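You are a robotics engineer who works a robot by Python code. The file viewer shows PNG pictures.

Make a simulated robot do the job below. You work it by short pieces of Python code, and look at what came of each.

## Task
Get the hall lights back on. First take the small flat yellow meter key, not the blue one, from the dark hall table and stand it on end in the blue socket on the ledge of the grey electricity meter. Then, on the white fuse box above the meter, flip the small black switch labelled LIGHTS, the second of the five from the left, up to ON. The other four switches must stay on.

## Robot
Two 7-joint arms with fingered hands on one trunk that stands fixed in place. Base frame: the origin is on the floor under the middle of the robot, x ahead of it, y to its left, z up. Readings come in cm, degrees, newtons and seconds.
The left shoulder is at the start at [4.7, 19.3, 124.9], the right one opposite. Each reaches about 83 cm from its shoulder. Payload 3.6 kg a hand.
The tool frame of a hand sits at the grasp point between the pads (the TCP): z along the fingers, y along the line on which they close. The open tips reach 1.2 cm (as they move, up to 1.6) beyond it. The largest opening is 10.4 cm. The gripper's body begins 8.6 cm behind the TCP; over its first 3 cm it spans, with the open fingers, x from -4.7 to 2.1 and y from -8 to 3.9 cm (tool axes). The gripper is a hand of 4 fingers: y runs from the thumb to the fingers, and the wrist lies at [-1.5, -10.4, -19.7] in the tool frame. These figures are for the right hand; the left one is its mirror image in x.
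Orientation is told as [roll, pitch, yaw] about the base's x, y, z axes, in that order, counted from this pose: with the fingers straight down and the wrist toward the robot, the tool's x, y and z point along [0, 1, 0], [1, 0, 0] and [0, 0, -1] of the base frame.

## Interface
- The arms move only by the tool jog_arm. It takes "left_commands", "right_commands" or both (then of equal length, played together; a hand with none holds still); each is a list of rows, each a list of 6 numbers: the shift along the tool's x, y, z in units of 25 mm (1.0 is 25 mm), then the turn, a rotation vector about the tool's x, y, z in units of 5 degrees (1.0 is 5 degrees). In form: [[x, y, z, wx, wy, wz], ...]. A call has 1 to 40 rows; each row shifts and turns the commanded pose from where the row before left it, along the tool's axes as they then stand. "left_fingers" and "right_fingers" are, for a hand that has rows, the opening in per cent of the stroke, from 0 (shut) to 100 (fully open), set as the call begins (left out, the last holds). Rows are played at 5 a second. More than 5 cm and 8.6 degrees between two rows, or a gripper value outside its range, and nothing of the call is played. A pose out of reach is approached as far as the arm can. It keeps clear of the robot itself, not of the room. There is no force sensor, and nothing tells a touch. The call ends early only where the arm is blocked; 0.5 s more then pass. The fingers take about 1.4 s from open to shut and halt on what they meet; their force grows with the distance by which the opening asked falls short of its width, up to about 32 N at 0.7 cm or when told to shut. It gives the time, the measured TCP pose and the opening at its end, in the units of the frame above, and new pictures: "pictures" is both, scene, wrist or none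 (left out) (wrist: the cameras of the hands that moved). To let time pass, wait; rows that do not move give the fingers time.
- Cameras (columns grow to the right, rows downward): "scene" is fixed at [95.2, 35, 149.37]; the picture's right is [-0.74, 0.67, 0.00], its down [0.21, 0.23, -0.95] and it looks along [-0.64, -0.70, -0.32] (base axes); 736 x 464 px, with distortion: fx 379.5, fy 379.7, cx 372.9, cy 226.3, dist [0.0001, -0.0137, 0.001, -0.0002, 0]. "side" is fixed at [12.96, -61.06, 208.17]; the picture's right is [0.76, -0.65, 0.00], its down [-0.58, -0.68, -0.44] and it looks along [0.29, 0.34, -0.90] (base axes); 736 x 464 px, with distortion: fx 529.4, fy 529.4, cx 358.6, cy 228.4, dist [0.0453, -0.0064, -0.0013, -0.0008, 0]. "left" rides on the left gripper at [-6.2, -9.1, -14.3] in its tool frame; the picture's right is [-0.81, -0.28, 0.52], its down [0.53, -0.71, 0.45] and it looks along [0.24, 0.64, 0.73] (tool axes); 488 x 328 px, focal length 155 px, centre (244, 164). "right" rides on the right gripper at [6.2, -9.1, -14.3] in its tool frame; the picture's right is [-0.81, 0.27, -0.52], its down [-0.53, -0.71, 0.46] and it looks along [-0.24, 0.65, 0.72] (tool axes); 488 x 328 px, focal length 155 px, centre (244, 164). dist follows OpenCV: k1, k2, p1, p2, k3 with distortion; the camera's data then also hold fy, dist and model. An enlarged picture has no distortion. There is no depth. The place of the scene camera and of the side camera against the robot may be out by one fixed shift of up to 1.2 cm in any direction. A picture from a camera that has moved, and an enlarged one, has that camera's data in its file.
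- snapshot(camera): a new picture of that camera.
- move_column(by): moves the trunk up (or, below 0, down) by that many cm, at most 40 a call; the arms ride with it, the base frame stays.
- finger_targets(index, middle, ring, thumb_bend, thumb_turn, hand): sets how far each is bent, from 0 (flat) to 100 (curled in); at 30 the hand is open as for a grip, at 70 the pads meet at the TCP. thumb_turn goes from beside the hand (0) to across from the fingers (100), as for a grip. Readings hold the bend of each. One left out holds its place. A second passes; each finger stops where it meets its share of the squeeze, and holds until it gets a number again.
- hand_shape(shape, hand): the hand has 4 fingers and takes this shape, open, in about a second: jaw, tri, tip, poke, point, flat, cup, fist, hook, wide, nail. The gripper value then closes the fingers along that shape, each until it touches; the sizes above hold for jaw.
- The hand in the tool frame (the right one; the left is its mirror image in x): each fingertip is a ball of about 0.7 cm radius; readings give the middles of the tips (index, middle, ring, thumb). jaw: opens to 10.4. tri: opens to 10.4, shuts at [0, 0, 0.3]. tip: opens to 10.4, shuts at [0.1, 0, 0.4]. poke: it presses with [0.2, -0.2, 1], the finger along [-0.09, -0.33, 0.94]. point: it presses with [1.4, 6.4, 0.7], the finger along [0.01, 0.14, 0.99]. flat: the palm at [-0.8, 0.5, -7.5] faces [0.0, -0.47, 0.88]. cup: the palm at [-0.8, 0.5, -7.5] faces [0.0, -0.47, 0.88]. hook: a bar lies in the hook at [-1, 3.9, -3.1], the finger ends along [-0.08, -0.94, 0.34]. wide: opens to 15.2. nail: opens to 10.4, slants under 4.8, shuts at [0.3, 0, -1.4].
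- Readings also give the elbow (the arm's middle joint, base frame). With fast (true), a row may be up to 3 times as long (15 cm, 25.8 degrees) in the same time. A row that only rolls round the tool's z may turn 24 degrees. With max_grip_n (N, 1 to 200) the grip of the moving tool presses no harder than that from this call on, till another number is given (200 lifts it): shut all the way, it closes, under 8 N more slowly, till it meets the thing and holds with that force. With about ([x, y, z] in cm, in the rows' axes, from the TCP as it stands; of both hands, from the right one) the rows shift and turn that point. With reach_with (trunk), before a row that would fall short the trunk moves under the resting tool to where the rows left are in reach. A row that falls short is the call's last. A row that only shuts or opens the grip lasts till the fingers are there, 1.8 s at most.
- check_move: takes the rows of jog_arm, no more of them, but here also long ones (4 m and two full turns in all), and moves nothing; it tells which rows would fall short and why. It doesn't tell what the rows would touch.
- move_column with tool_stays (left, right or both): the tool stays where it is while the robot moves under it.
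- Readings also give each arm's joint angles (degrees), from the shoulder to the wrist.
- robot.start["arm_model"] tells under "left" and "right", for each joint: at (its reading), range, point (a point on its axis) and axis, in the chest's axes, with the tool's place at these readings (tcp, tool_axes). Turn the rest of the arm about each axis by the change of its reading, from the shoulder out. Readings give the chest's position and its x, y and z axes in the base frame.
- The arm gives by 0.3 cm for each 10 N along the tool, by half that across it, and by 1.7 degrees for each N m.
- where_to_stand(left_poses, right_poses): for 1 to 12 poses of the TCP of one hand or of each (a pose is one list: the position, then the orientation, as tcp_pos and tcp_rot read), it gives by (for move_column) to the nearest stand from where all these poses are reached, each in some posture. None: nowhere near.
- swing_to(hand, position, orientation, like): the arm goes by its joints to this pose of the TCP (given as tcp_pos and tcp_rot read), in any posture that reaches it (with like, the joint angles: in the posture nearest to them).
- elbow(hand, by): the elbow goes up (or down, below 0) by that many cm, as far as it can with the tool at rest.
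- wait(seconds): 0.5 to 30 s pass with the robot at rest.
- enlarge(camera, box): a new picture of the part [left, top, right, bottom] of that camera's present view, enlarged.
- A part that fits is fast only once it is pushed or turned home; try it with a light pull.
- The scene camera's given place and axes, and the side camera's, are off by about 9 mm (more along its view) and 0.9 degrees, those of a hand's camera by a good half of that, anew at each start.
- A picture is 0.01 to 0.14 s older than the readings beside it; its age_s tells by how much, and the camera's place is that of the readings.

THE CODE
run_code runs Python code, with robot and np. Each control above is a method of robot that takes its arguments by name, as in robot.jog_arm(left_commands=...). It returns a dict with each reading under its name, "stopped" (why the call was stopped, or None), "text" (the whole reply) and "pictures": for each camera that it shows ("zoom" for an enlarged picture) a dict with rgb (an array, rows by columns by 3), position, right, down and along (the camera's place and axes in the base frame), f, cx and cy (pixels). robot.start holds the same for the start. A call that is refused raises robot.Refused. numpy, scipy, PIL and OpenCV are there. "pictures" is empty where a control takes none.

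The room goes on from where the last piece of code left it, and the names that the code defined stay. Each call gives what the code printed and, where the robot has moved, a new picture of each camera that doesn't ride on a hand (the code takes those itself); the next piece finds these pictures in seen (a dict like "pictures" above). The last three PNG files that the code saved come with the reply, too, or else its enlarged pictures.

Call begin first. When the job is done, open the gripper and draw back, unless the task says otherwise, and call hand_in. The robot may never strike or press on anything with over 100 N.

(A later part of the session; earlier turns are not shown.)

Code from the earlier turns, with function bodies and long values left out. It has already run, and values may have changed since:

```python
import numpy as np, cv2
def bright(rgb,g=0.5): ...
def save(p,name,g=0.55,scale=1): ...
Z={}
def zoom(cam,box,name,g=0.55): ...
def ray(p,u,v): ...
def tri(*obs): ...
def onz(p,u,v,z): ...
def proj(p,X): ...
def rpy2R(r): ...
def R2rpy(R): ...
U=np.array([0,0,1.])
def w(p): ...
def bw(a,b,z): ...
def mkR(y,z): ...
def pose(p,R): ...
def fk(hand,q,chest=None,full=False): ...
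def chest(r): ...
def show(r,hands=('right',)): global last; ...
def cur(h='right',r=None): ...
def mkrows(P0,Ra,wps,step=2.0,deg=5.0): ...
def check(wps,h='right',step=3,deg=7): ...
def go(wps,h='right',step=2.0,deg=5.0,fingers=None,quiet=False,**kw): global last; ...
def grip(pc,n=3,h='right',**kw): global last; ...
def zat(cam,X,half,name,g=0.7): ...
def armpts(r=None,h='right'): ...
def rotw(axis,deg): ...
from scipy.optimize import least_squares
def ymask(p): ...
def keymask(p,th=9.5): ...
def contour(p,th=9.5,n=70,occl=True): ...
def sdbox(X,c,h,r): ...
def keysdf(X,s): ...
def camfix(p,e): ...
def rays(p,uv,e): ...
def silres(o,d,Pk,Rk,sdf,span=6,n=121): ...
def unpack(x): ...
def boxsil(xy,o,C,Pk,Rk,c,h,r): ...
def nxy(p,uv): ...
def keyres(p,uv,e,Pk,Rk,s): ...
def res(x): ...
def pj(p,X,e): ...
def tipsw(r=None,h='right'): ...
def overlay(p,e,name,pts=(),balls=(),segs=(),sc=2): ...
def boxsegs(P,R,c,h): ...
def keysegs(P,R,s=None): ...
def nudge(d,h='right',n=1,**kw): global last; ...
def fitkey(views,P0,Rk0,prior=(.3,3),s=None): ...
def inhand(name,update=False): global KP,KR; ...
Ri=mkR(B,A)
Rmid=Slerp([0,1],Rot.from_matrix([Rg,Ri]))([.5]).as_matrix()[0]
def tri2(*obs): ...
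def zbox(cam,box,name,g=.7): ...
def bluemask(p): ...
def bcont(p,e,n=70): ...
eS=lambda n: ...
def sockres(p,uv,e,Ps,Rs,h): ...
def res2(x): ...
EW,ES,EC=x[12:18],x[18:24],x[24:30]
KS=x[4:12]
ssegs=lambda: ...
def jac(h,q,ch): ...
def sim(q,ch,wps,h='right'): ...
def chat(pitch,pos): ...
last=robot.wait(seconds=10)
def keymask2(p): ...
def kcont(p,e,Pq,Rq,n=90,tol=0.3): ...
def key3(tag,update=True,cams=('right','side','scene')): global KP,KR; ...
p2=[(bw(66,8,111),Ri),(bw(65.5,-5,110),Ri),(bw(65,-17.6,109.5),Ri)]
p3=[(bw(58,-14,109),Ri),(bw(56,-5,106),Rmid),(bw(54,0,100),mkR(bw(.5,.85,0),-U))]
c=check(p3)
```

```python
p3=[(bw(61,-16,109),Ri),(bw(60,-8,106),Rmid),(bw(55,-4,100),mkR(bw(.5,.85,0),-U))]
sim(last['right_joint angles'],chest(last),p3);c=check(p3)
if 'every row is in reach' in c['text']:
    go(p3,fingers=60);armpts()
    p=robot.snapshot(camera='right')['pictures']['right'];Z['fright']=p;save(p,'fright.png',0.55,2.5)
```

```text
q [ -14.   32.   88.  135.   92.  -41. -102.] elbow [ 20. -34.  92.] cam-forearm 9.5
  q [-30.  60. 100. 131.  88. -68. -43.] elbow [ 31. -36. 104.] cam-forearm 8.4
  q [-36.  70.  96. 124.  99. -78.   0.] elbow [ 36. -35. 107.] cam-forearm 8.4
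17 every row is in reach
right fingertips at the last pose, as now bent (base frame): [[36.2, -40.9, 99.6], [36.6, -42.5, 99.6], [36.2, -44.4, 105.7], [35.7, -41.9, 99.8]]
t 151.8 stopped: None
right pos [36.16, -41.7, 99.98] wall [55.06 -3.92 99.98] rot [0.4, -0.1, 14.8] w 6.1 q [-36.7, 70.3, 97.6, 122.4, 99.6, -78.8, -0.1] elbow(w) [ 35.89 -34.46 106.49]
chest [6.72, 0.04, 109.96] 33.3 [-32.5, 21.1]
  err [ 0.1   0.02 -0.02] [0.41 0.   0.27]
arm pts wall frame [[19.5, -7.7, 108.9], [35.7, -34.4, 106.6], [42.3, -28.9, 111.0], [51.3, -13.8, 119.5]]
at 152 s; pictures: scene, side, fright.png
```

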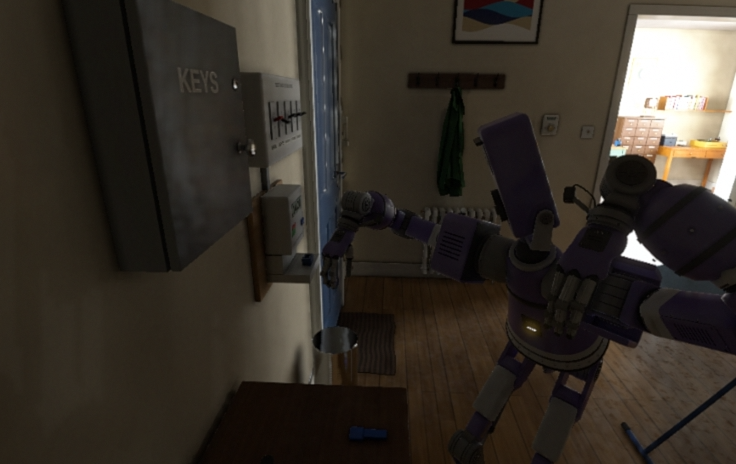

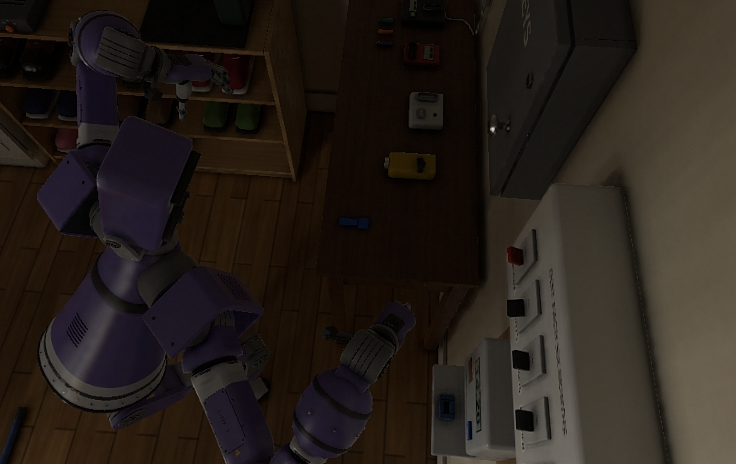

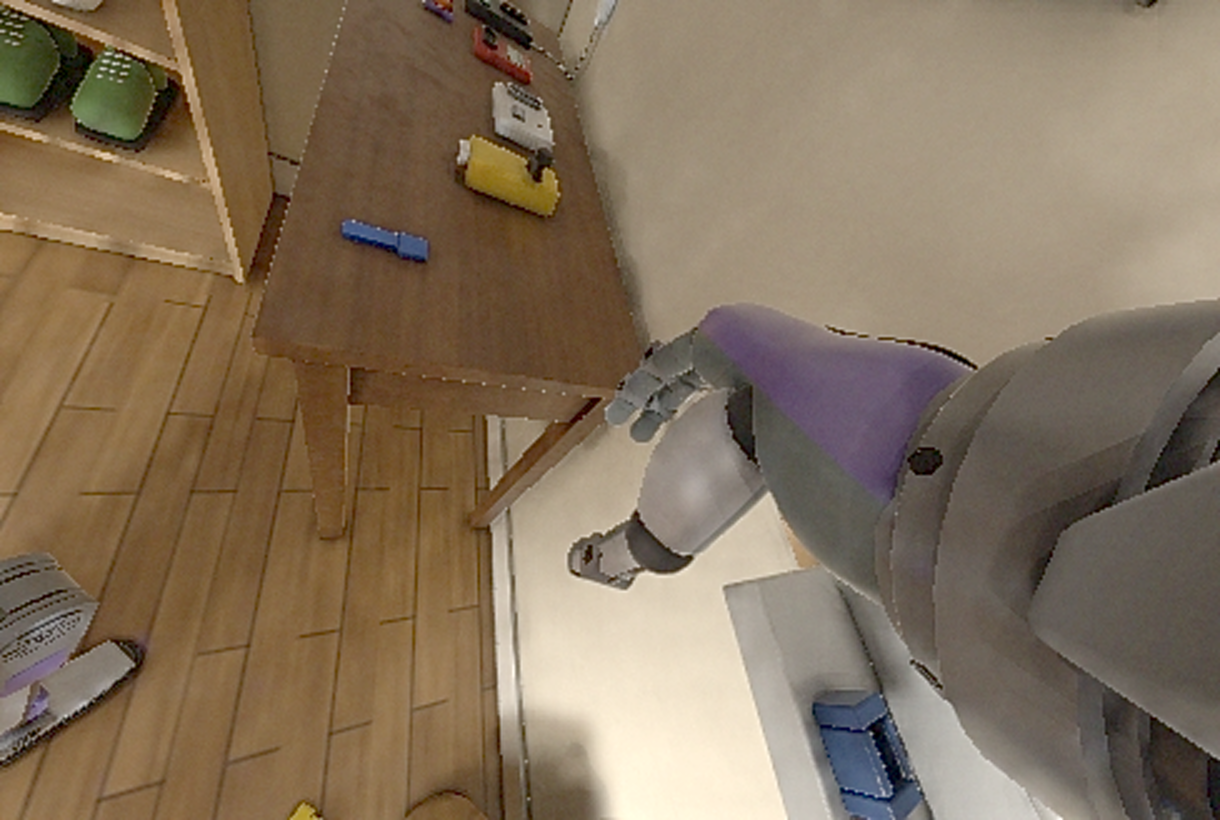

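```python
p=Z['fright'];o,d=rays(p,np.array([[305/2.5,815/2.5]]),EW);X=o+d[0]*(0.4-o[2])/d[0,2];print(X,w(X))
p3=[(bw(52,-10,100),rotw(U,-35)@mkR(bw(.5,.85,0),-U))]
sim(last['right_joint angles'],chest(last),p3);c=check(p3)
if 'every row is in reach' in c['text']:
    go(p3);armpts()
    p=robot.snapshot(camera='right')['pictures']['right'];Z['fright2']=p;save(p,'fright.png',0.55,2.5)
    q=zat('right',X,40,'fk1')
```

```text
[  6.6 -54.2   0.4] [ 42.99 -33.65   0.4 ]
  q [-38.  59. 106. 138.  86. -89.  34.] elbow [ 30. -37. 105.] cam-forearm 9.5
6 every row is in reach
right fingertips at the last pose, as now bent (base frame): [[33.6, -44.4, 99.6], [33.0, -46.1, 99.6], [28.2, -46.0, 105.5], [26.1, -42.5, 99.7]]
t 153.7 stopped: None
right pos [29.79, -43.9, 99.84] wall [52.11 -9.98 99.84] rot [0.1, -0.3, -20.7] w 6.1 q [-37.8, 58.5, 105.6, 137.8, 85.0, -88.5, 34.7] elbow(w) [ 29.76 -37.14 105.24]
chest [6.7, 0.04, 109.97] 33.2 [-32.0, 21.7]
  err [ 0.09 -0.06 -0.16] [-0.01 -0.32 -0.23]
arm pts wall frame [[19.5, -7.7, 108.9], [29.9, -37.0, 105.1], [35.7, -31.3, 110.3], [43.1, -15.7, 119.6]]
at 154 s; pictures: scene, side, fright.png, fk1.png
```

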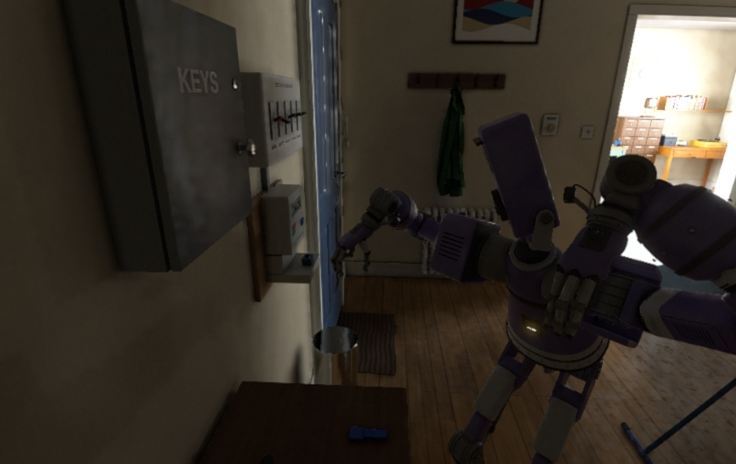

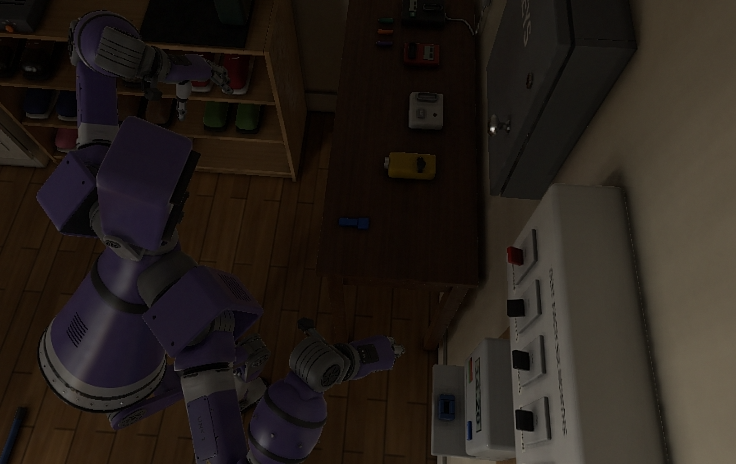

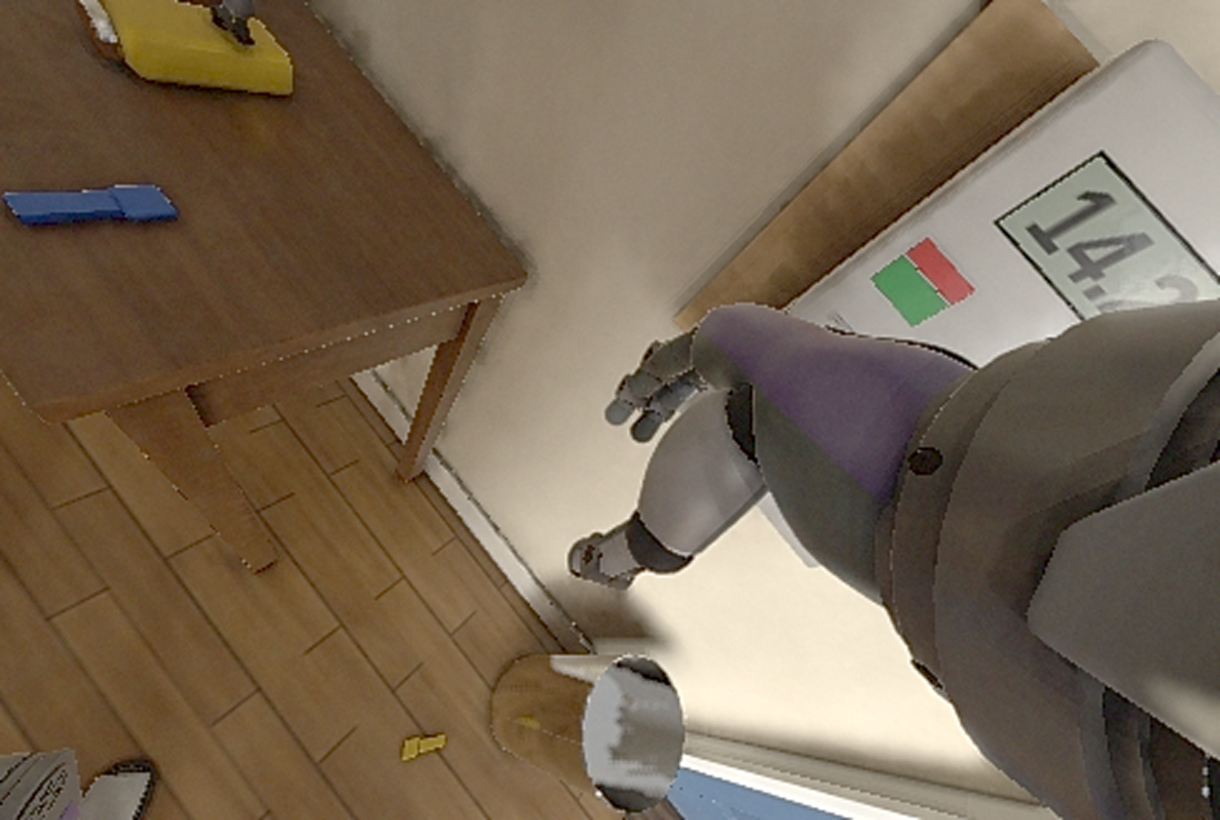

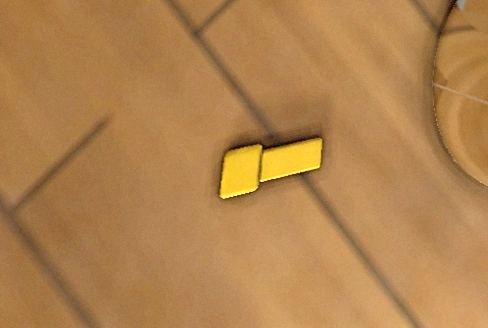

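```python
def onzz(p,e,u,v,z):
    o,d=rays(p,np.array([[u,v]],float),e);return o+d[0]*(z-o[2])/d[0,2]
q=Z['fk1'];hd=onzz(q,EW,241,170,.8);tp=onzz(q,EW,322,153,.8);print(hd,tp,np.linalg.norm(hd-tp))
p=Z['fright2']
for uv in [(492,700),(520,660),(510,745)]:print('stand base',onzz(p,EW,uv[0]/2.5,uv[1]/2.5,0))
print('foot',onzz(p,EW,150/2.5,768/2.5,0))
ok=[]
for tilt in (0,15,30,45):
  for yw in range(-180,180,30):
    Rr=rotw([1,0,0],-tilt)@rpy2R([0,0,yw])
    r=robot.where_to_stand(right_poses=[pose([hd[0],hd[1],1.1],Rr)])
    if r['by'] is not None: print(tilt,yw,r['text'])
print('done')
```

```text
[  6.24 -53.66   0.8 ] [  6.61 -60.28   0.8 ] 6.626381735751202
stand base [ 12.67 -70.53   0.  ]
stand base [ 20.49 -76.91   0.  ]
stand base [  3.69 -75.9    0.  ]
foot [  8.22 -13.3    0.  ]
done
at 154 s; pictures: scene, side
```

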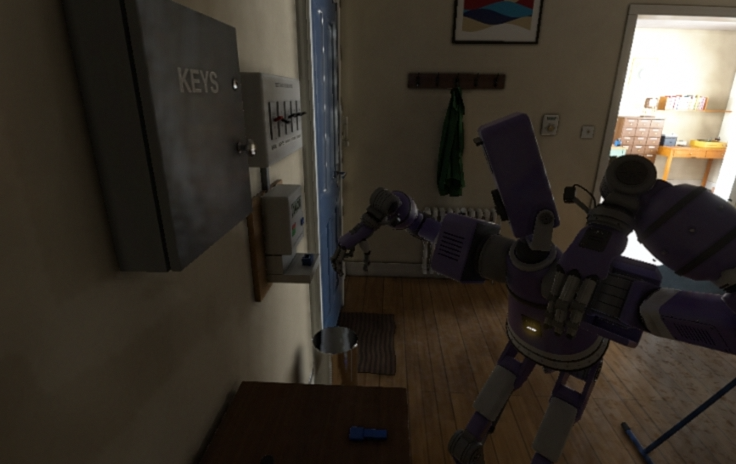

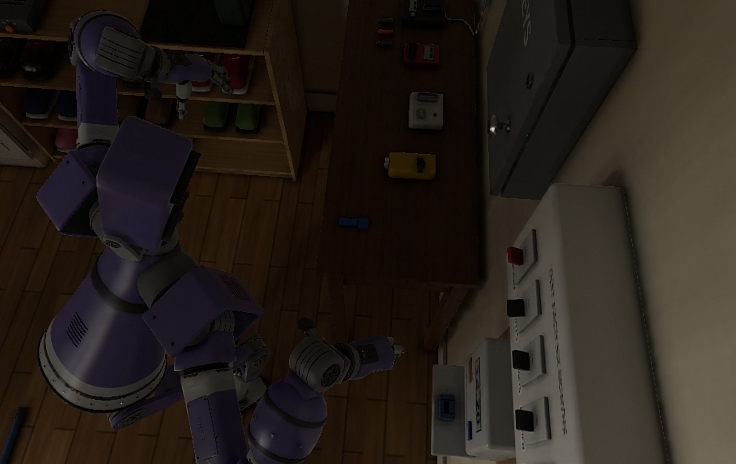

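```python
p3=[(np.array([25,-46,85.]),rpy2R([0,0,-20]))]
sim(last['right_joint angles'],chest(last),p3);c=check(p3)
if 'every row is in reach' in c['text']:
    go(p3);armpts()
    r=robot.move_column(by=-20);show(r,('left','right'));print(r['text'].splitlines()[-1])
```

```text
q [-38.  36.  75. 141.  66. -64.  20.] elbow [ 18. -38. 101.] cam-forearm 9.5
6 every row is in reach
right fingertips at the last pose, as now bent (base frame): [[28.7, -46.5, 84.7], [28.1, -48.2, 84.7], [23.4, -48.1, 90.7], [21.2, -44.7, 84.9]]
t 155.6 stopped: None
right pos [24.82, -46.1, 85.12] wall [ 50.15 -15.05  85.12] rot [-0.4, 0.1, -20.1] w 6.1 q [-38.7, 36.1, 76.0, 141.1, 66.1, -64.4, 20.0] elbow(w) [ 18.27 -37.89 100.92]
chest [6.84, 0.06, 109.89] 33.3 [-32.0, 21.7]
  err [-0.18 -0.1   0.12] [-0.34  0.23 -0.1 ]
arm pts wall frame [[19.6, -7.6, 108.8], [18.5, -37.9, 100.9], [27.2, -33.7, 101.8], [41.3, -20.5, 104.9]]
t 158.6 stopped: None
left pos [36.72, 17.96, 96.11] wall [13.27 38.66 96.11] rot [-0.2, 1.5, 0.0] w 10.39 q [168.8, 56.7, -56.1, 129.8, 112.5, -115.1, 78.2] elbow(w) [-11.24  50.93 100.82]
right pos [24.77, -45.89, 65.16] wall [ 49.96 -14.93  65.16] rot [-0.1, 0.7, -20.0] w 6.1 q [-32.2, 25.5, 80.7, 142.7, 73.8, -62.1, 9.7] elbow(w) [ 16.09 -33.84  81.7 ]
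chest [11.79, 0.04, 89.99] 44.0 [-12.0, 41.7]
chest axes: [[0.7199, 0.0, -0.6941], [0.0, 1.0, 0.0], [0.6941, 0.0, 0.7199]]
at 159 s; pictures: scene, side
```

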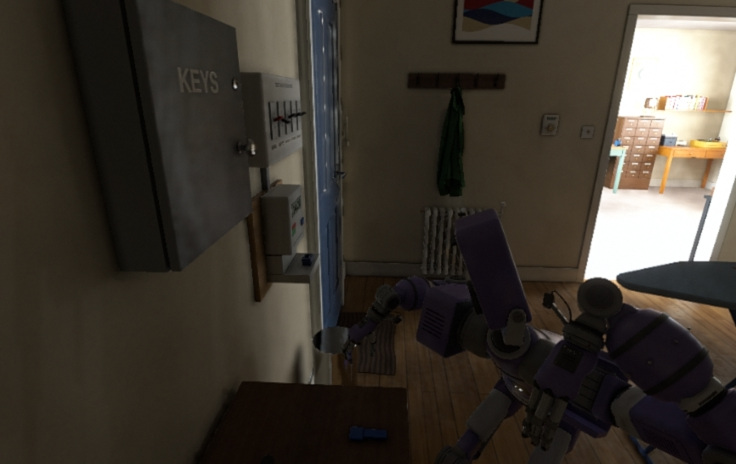

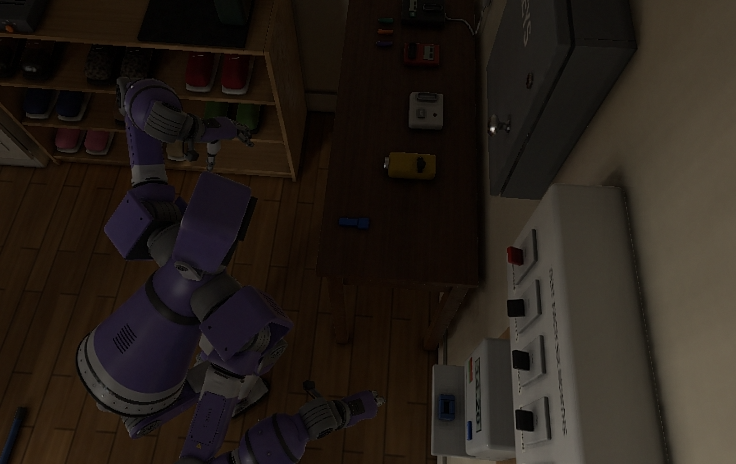

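```python
p3=[(np.array([20,-46,45.]),rpy2R([0,0,-20]))]
sim(last['right_joint angles'],chest(last),p3);c=check(p3)
if 'every row is in reach' in c['text']:
    go(p3);armpts()
    r=robot.move_column(by=-12);show(r,('left','right'));print(r['text'].splitlines()[-1])
    pts=armpts();print('shoulder',pts[1],'dist to key head',np.linalg.norm(pts[1]-hd))
    p=robot.snapshot(camera='right')['pictures']['right'];Z['fright3']=p;save(p,'fright.png',0.6,2)
    save(robot.snapshot(camera='side')['pictures']['side'],'fside.png',.5,1.5)
```

```text
q [-22.  14.  46. 121.  57. -38. -14.] elbow [ 11. -30.  75.] cam-forearm 9.5
7 every row is in reach
right fingertips at the last pose, as now bent (base frame): [[24.1, -46.7, 44.6], [23.5, -48.4, 44.6], [18.7, -48.3, 50.5], [16.6, -44.9, 44.7]]
t 161.2 stopped: None
right pos [20.29, -46.27, 45.07] wall [ 47.07 -18.37  45.07] rot [-0.1, -0.4, -20.1] w 6.1 q [-22.0, 14.2, 45.7, 121.5, 57.7, -37.1, -14.1] elbow(w) [ 11.24 -29.42  74.6 ]
chest [12.0, 0.03, 89.86] 44.0 [-12.0, 41.7]
  err [ 0.29 -0.27  0.07] [-0.23 -0.34 -0.1 ]
arm pts wall frame [[23.1, -4.1, 88.5], [11.3, -29.6, 74.5], [19.9, -29.3, 70.1], [38.0, -24.1, 64.7]]
t 163.2 stopped: None
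left pos [39.97, 17.86, 84.13] wall [15.63 40.89 84.13] rot [-0.4, 4.2, -0.1] w 10.39 q [169.9, 56.6, -56.0, 129.6, 113.0, -115.1, 78.4] elbow(w) [-8.71 53.47 89.04]
right pos [20.18, -46.22, 33.02] wall [ 46.95 -18.41  33.02] rot [-0.2, -0.3, -20.1] w 6.1 q [-32.6, 23.9, 38.2, 119.1, 55.0, -18.4, -2.3] elbow(w) [ 15.87 -31.2   70.41]
chest [14.8, 0.03, 78.84] 47.5 [0.0, 53.6]
the left hand was carried 3.1 cm aside
arm pts wall frame [[25.0, -2.2, 77.4], [16.0, -31.4, 70.4], [23.1, -30.8, 63.7], [37.8, -24.2, 52.7]]
shoulder [ 16.15 -19.23  77.36] dist to key head 84.53368168418359
at 163 s; pictures: scene, side, fright.png, fside.png
```

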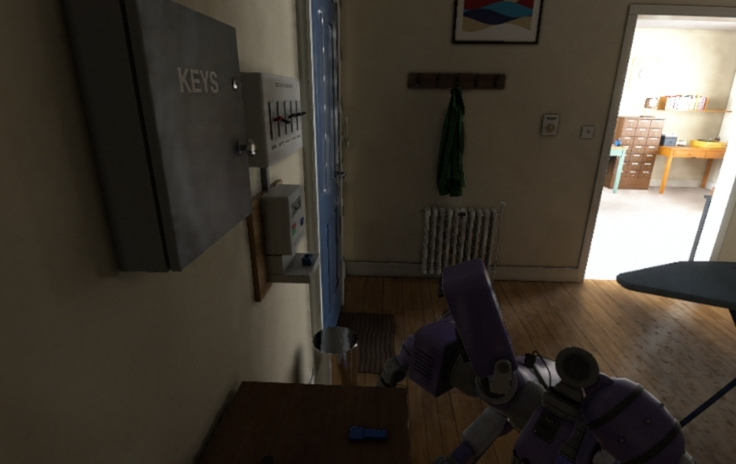

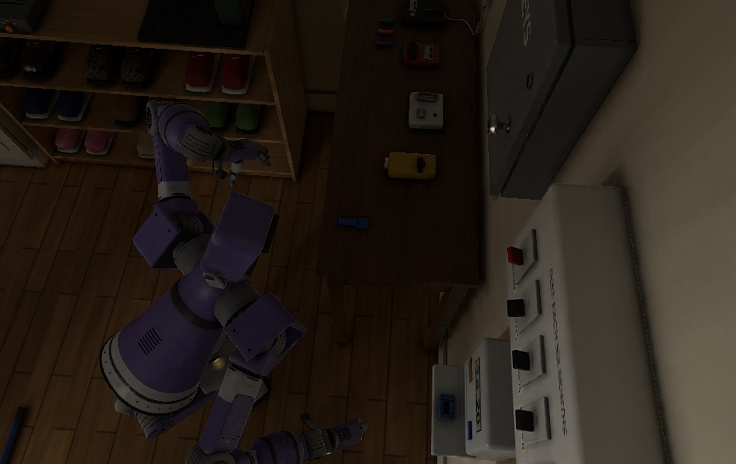

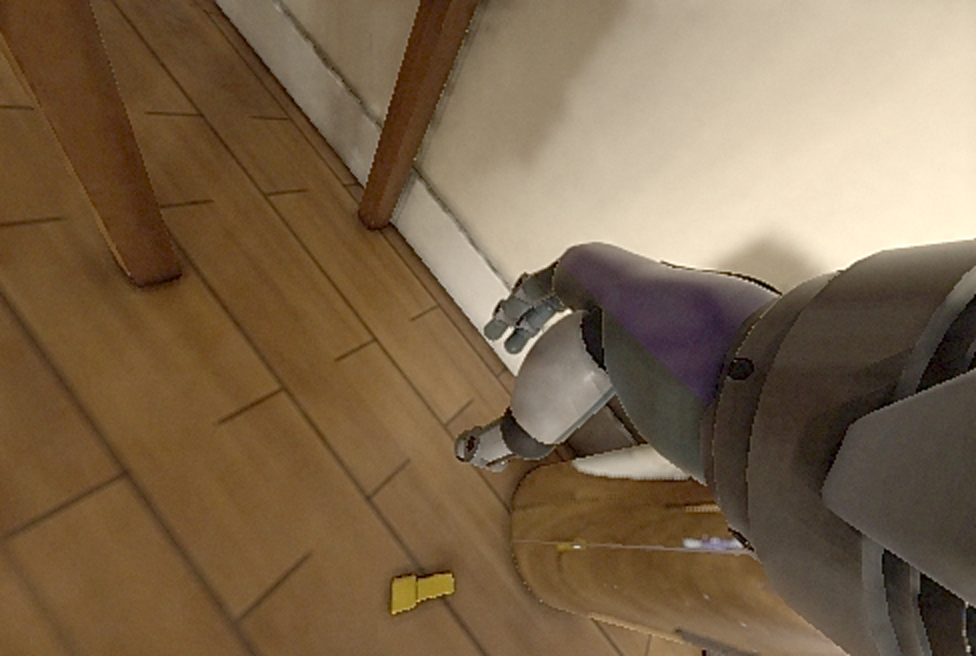

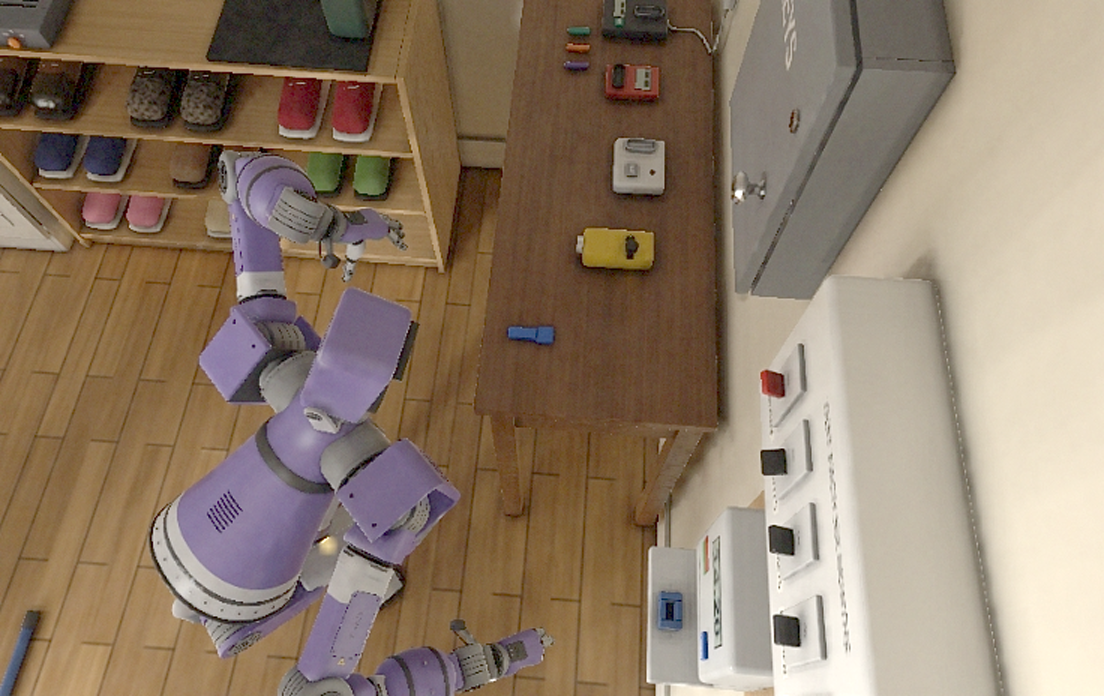

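```python
Xf=(hd+tp)/2;q=zat('right',Xf,40,'fk2')
r=robot.hand_shape(shape='point',hand='right');show(r);print(r['right_fingertips'],r['right_bend'],r['right_grip_width'])
TIP=np.array(r['right_fingertips'][0])
Rd=rpy2R([0,0,-90])@rotw([1,0,0],15);print(Rd,Rd@(TIP-[-1.5,-10.4,-19.7]))
def attip(X,R): return (np.array(X,float)-R@TIP,R)
p3=[(np.array([14,-44,25.]),rpy2R([0,0,-60])),attip([hd[0],hd[1],10],Rd),attip([hd[0],hd[1],1.2],Rd),attip([18,-38,1.2],Rd)]
sim(last['right_joint angles'],chest(last),p3);c=check(p3)
```

```text
t 164.8 stopped: None
right pos [20.2, -46.22, 33.01] wall [ 46.97 -18.4   33.01] rot [-0.2, -0.3, -20.1] w 0.0 q [-32.5, 23.9, 38.2, 119.1, 55.0, -18.4, -2.3] elbow(w) [ 15.87 -31.2   70.41]
chest [14.8, 0.03, 78.85] 47.5 [0.0, 53.6]
[[1.34, 6.46, -0.16], [-0.97, -0.78, -5.21], [-2.5, -0.99, -5.89], [1.92, 3.23, -2.77]] [28.0, 96.0, 97.0, 99.0, 58.0] 0.0
[[ 1.    0.   -0.  ]
 [ 0.   -0.97  0.26]
 [ 0.   -0.26 -0.97]] [  2.84 -11.23 -23.24]
  q [ -6. -13.  47. 114.  23. -33.  14.] elbow [  5. -15.  57.] cam-forearm 9.5
  q [ 10.  -2.  57.  74.  25. -35.  25.] elbow [ 13. -15.  51.] cam-forearm 9.5
  q [ 21.  12.  44.  33.  46. -12.  10.] elbow [ 23. -16.  49.] cam-forearm 9.5
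  q [ 36. -22.  69.  66. -10. -21.  29.] elbow [15.  1. 48.] cam-forearm 9.5
22 every row is in reach
right fingertips at the last pose, as now bent (base frame): [[18.1, -37.9, 1.1], [15.6, -32.3, 7.9], [14.1, -32.3, 8.7], [18.6, -35.6, 4.5]]
at 165 s; pictures: scene, side, fk2.png
```

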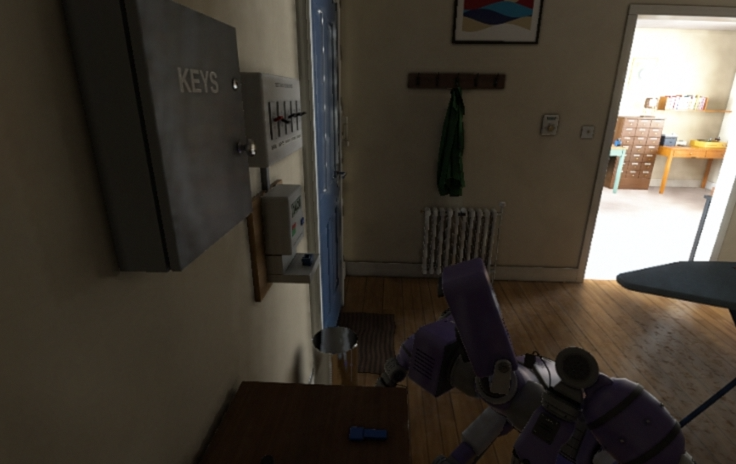

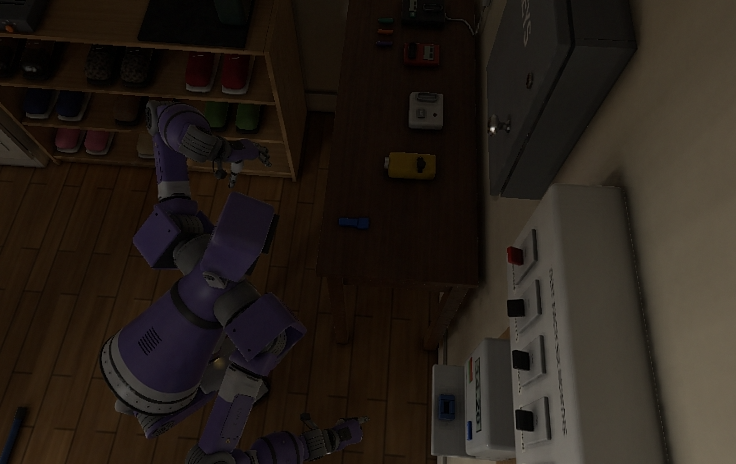

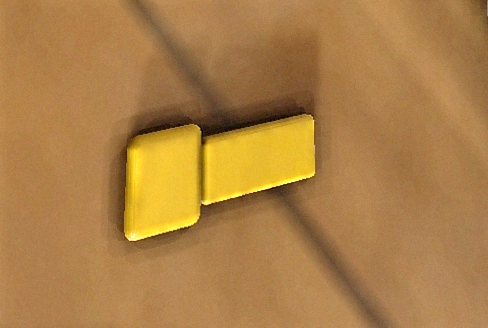

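```python
def simb(q,ch,wps):
    q=np.array(q,float)
    for wp in wps:
        q=sim(q,ch,[wp]);print('     elbow base',fk('right',q,ch,True)[2][3].round(0))
    return q
for yw in (-45,-65,-90):
    Rd=rpy2R([0,0,yw])@rotw([1,0,0],15);print(yw)
    p3=[(np.array([10,-54,30.]),rpy2R([0,0,-20])@rotw([1,0,0],15)),attip([hd[0],hd[1],10],Rd),attip([hd[0],hd[1],1.2],Rd),attip([20,-40,1.2],Rd)]
    simb(last['right_joint angles'],chest(last),p3)
```

```text
-45
  q [-68.  65.  28.  96.  75.  18.  14.] elbow [ 37. -31.  80.] cam-forearm 9.5
     elbow base [  4. -48.  80.]
  q [ -4.  46. -27.  54.  69.  20.  29.] elbow [ 29. -29.  61.] cam-forearm 9.5
     elbow base [  0. -41.  61.]
  q [1124.    6.  119. -312.  196. 1490. -615.] elbow [27. -9. 47.] cam-forearm 5.5
     elbow base [ 13. -25.  47.]
  q [1133.  -10.  116. -302.  210. 1483. -631.] elbow [24.  1. 46.] cam-forearm 9.1
     elbow base [ 18. -17.  46.]
-65
  q [-68.  65.  28.  96.  75.  18.  14.] elbow [ 37. -31.  80.] cam-forearm 9.5
     elbow base [  4. -48.  80.]
  q [ -9.  40. -11.  65. 120.  12. -16.] elbow [ 26. -29.  62.] cam-forearm 9.5
     elbow base [ -3. -39.  62.]
  q [ 26.  21.  38.   9. 134. -23. -96.] elbow [ 29. -17.  50.] cam-forearm 9.5
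     elbow base [  8. -32.  50.]
  q [  52.   30.   64.  -40.  165.  -34. -166.] elbow [ 40. -12.  52.] cam-forearm 9.5
     elbow base [ 20. -37.  52.]
-90
  q [-68.  65.  28.  96.  75.  18.  14.] elbow [ 37. -31.  80.] cam-forearm 9.5
     elbow base [  4. -48.  80.]
  q [ -5.  48. -24.  74. 162.  27. -21.] elbow [ 30. -29.  62.] cam-forearm 9.5
     elbow base [  1. -42.  62.]
  q [ 17.  29. -18.  33. 140.   8. -21.] elbow [ 27. -20.  52.] cam-forearm 9.5
     elbow base [  5. -34.  52.]
  q [ 24.  31. -37.  65. 169.  44. -36.] elbow [ 29. -19.  51.] cam-forearm 9.5
     elbow base [  7. -34.  51.]
at 165 s; pictures: none, as the robot has not moved
```

```python
Rd=rpy2R([0,0,-90])@rotw([1,0,0],15)
p3=[(np.array([10,-52,28.]),rpy2R([0,0,-25])@rotw([1,0,0],15)),attip([hd[0],hd[1],9],Rd)]
simb(last['right_joint angles'],chest(last),p3);c=check(p3)
if 'every row is in reach' in c['text']:
    go(p3);armpts();print(last['right_elbow'])
    p=robot.snapshot(camera='right')['pictures']['right'];save(p,'fright.png',0.6,2)
    q=zat('right',Xf,50,'fk3')
```

```text
q [-51.  54.  24.  98.  91.   5. -10.] elbow [ 31. -33.  77.] cam-forearm 9.5
     elbow base [ -1. -45.  77.]
  q [ -4.  44. -19.  71. 163.  24. -28.] elbow [ 28. -29.  61.] cam-forearm 9.5
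     elbow base [ -0. -40.  61.]
15 every row is in reach
right fingertips at the last pose, as now bent (base frame): [[6.4, -53.6, 8.9], [3.9, -48.0, 15.7], [2.4, -48.0, 16.4], [6.8, -51.3, 12.2]]
t 169.3 stopped: None
right pos [4.9, -47.34, 10.41] wall [ 36.94 -30.01  10.41] rot [0.2, 15.3, -89.8] w 9.61 q [5.3, 4.1, 44.0, 70.2, 25.1, -29.0, 38.5] elbow(w) [ 14.63 -18.55  53.22]
chest [14.72, -0.07, 78.89] 47.6 [0.0, 53.6]
  err [ 0.    0.04 -0.11] [ 0.3  -0.19  0.15]
arm pts wall frame [[25.0, -2.3, 77.4], [14.4, -19.0, 53.1], [18.7, -22.7, 45.3], [32.3, -27.9, 32.2]]
[-2.77, -23.46, 53.22]
at 169 s; pictures: scene, side, fright.png, fk3.png
```

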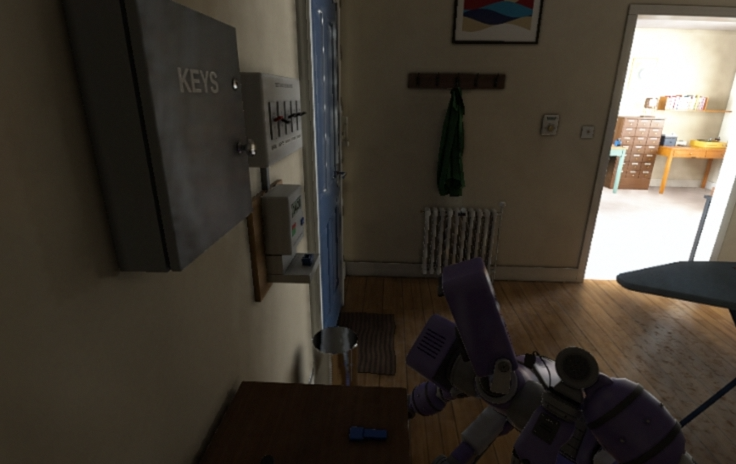

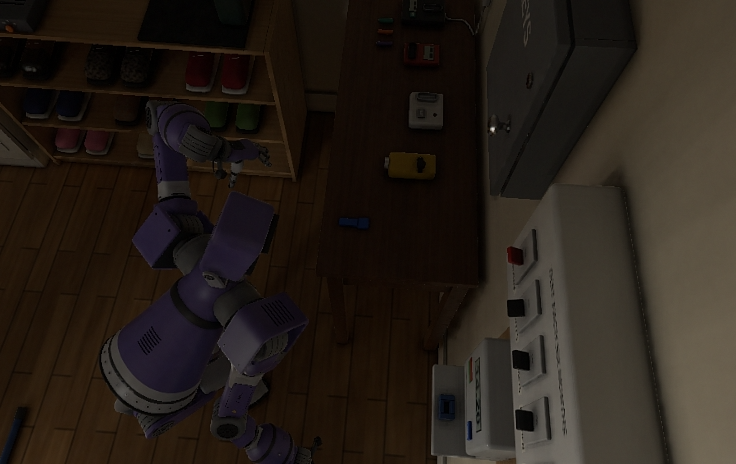

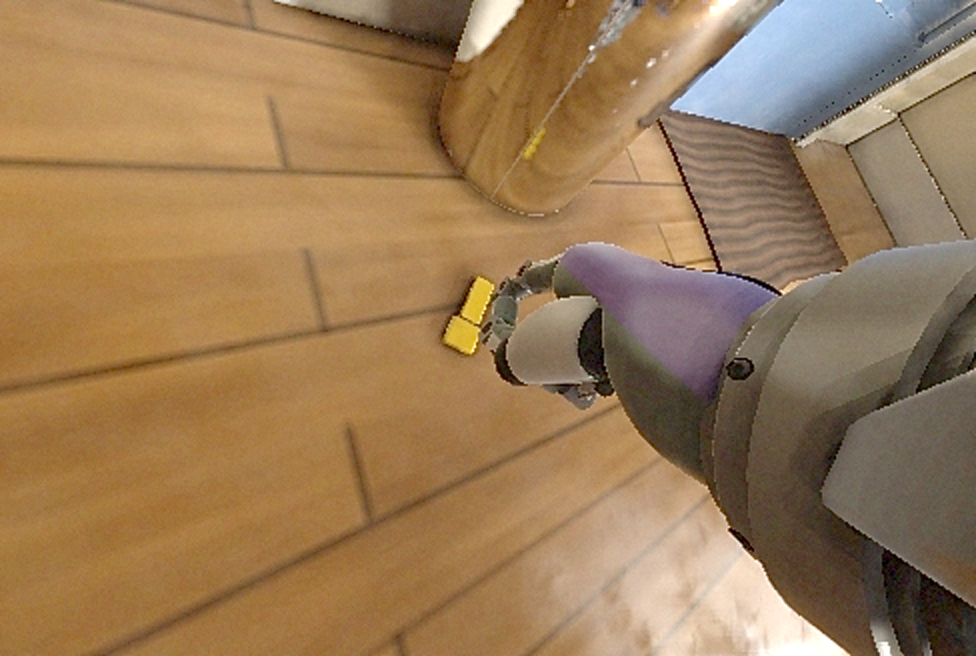

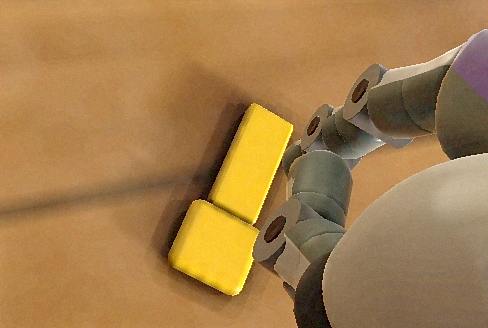

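```python
r=robot.elbow(hand='right',by=6);show(r);print(r['right_elbow'])
r_,g_,b_=ymask(Z['fk3']);print([(int(r_[v,u]),int(g_[v,u]),int(b_[v,u])) for u,v in [(250,160),(210,250),(195,277),(100,100),(190,190),(160,260)]])
def keymask3(p):
    r,g,b=ymask(p)
    m=((g>0.62*r)&(b<0.26*g)&(g>10)).astype(np.uint8)
    m=cv2.morphologyEx(m,cv2.MORPH_OPEN,np.ones((5,5),np.uint8))
    return cv2.morphologyEx(m,cv2.MORPH_CLOSE,np.ones((7,7),np.uint8))
def fcont(p,n=90):
    m=keymask3(p);r,g,b=ymask(p)
    cs,_=cv2.findContours(m,cv2.RETR_EXTERNAL,cv2.CHAIN_APPROX_NONE)
    c=np.vstack([x[:,0] for x in cs if cv2.contourArea(x)>300]);H,Wd=m.shape
    occ=cv2.dilate(((b>0.5*r)&(b>7)).astype(np.uint8),np.ones((11,11),np.uint8))
    c=np.array([q for q in c if not occ[q[1],q[0]] and 2<q[0]<Wd-3 and 2<q[1]<H-3])
    return c[np.linspace(0,len(c)-1,min(n,len(c))).astype(int)].astype(float)
def flatfit(q,P0,yaw0,z=0.4,name='o1'):
    c=fcont(q)
    def rs(x): return keyres(q,c,EW,np.array([x[0],x[1],z]),rotw(U,x[2]),KS)/.06
    best=min((least_squares(rs,[P0[0],P0[1],yaw0+d],loss='soft_l1') for d in (0,-25,25)),key=lambda f:f.cost)
    x=best.x;print('key junction',x,'cost',round(best.cost,1),len(c))
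    overlay(q,EW,name,segs=keysegs(np.array([x[0],x[1],z]),rotw(U,x[2])),balls=tipsw())
    return np.array([x[0],x[1],z]),x[2]
flatfit(Z['fk2'],[6.3,-55],93,name='o2');FP,FY=flatfit(Z['fk3'],[6.3,-55],93)
```

```text
t 170.8 stopped: None
right pos [4.92, -47.37, 10.44] wall [ 36.97 -30.02  10.44] rot [0.2, 15.0, -89.8] w 9.61 q [-6.4, 26.4, 8.5, 70.9, 3.0, -21.7, 102.7] elbow(w) [ 20.43 -26.78  58.68]
chest [14.99, -0.12, 78.85] 47.5 [0.0, 53.6]
[-4.49, -33.38, 58.68]
[(58, 43, 5), (59, 43, 5), (33, 23, 3), (37, 24, 11), (15, 8, 4), (22, 13, 5)]
key junction [  6.01 -54.7   94.53] cost 21.5 90
key junction [  5.89 -54.65  94.58] cost 38.2 90
at 171 s; pictures: scene, side, o2.png, o1.png
```

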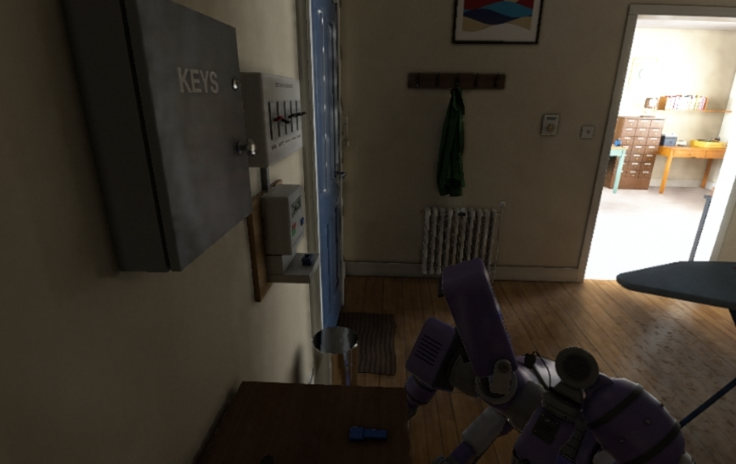

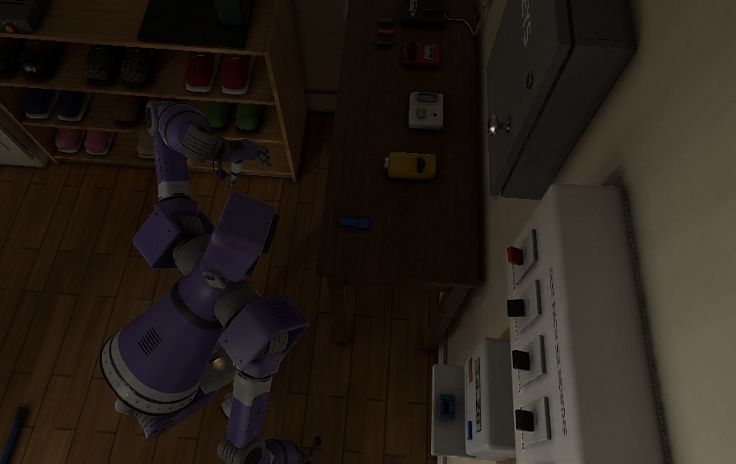

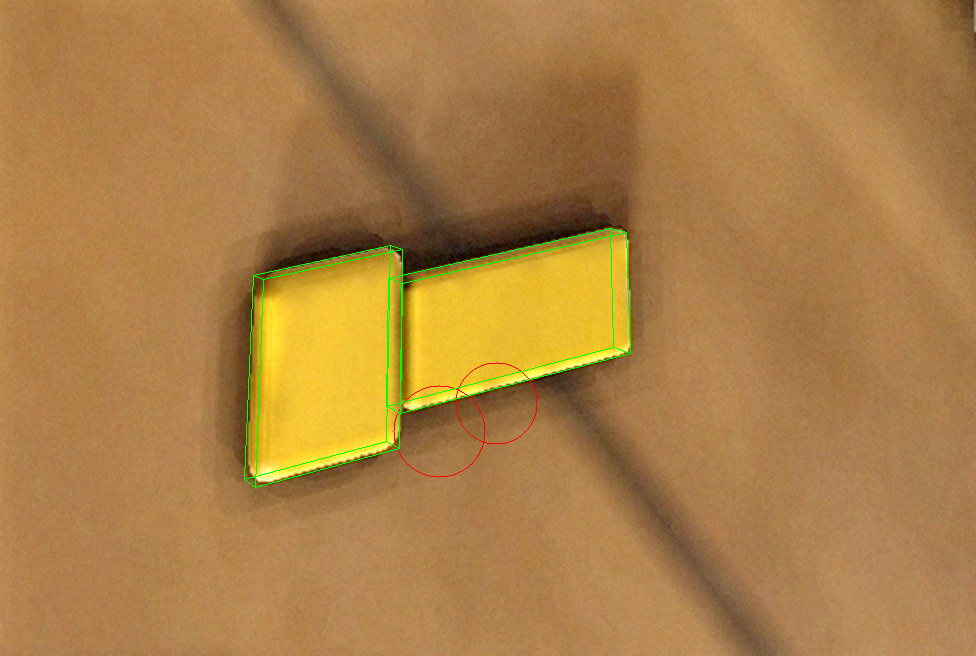

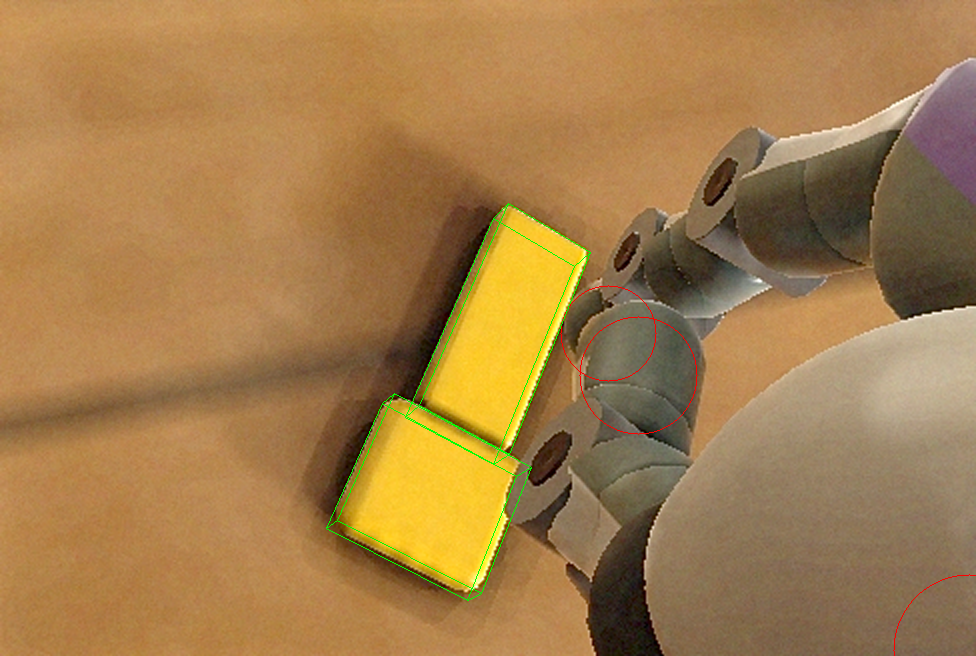

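```python
Rd=rpy2R([0,0,-90])@rotw([1,0,0],12)
hc=FP+rotw(U,FY)[:,0]*1.2
go([attip([hc[0],hc[1],4],Rd)],step=1)
go([attip([hc[0],hc[1],2.1],Rd)],step=.5);zc=tipsw()[0][2];print(tipsw()[0])
for d in (.2,.2,.15,.15,.12):
    r=nudge(-d*U);zc-=d;print(round(zc,2),tipsw()[0],r['right_tcp_pos'],r['right_fingertips'][0],r['right_bend'][0],r['stopped'])
q=zat('right',FP,50,'fk3')
```

```text
t 172.3 stopped: None
right pos [4.5, -47.08, 5.28] wall [ 36.47 -30.11   5.28] rot [-0.1, 12.5, -89.8] w 9.61 q [6.8, 19.4, 12.5, 51.0, -8.1, -13.2, 100.4] elbow(w) [ 20.74 -21.87  53.13]
chest [14.99, -0.12, 78.86] 47.5 [0.0, 53.6]
  err [0.05 0.02 0.09] [0.5  0.1  0.22]
t 173.5 stopped: None
right pos [4.36, -47.08, 3.2] wall [ 36.37 -30.21   3.2 ] rot [-0.1, 11.7, -90.2] w 9.61 q [13.8, 17.1, 17.1, 39.7, -14.3, -7.7, 99.3] elbow(w) [ 22.12 -18.92  51.08]
chest [14.98, -0.12, 78.86] 47.5 [0.0, 53.6]
  err [-0.09  0.02 -0.09] [-0.3   0.1  -0.18]
[  5.73 -53.18   1.91]
1.71 [  5.65 -53.14   1.72] [4.28, -47.04, 2.99] [1.39, 6.23, 0.02] 29.0 None
1.51 [  5.76 -53.14   1.6 ] [4.39, -47.04, 2.87] [1.39, 6.23, 0.02] 29.0 None
1.36 [  5.75 -53.37   1.58] [4.38, -47.26, 2.82] [1.39, 6.23, 0.02] 29.0 None
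1.21 [  5.78 -53.45   1.45] [4.42, -47.33, 2.68] [1.39, 6.23, 0.02] 28.0 None
1.09 [  5.8  -53.51   1.54] [4.43, -47.39, 2.72] [1.39, 6.23, 0.02] 28.0 None
at 176 s; pictures: scene, side, fk3.png
```

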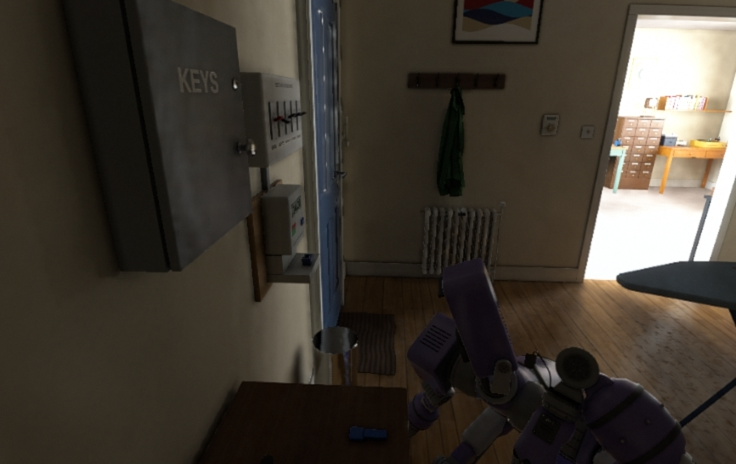

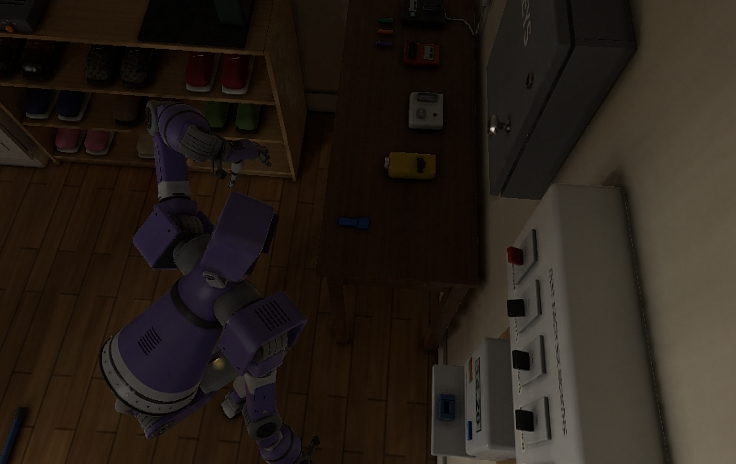

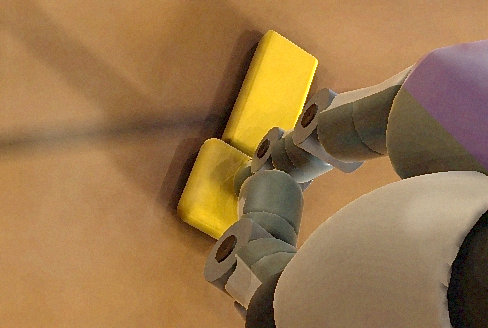

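```python
nudge(0.15*U)
r=nudge([1.0,2.8,0],n=6);print(tipsw()[0],r['right_tcp_rot'],r['right_fingertips'][0],r['stopped'])
q=zat('right',FP+[1,2.8,0],50,'fk3');FP,FY=flatfit(q,FP+[1,2.8,0],FY)
```

```text
[  6.68 -50.51   1.52] [0.1, 11.4, -90.4] [1.37, 6.18, 0.01] None
key junction [  6.8  -51.92  95.23] cost 282.5 90
at 179 s; pictures: scene, side, fk3.png, o1.png
```

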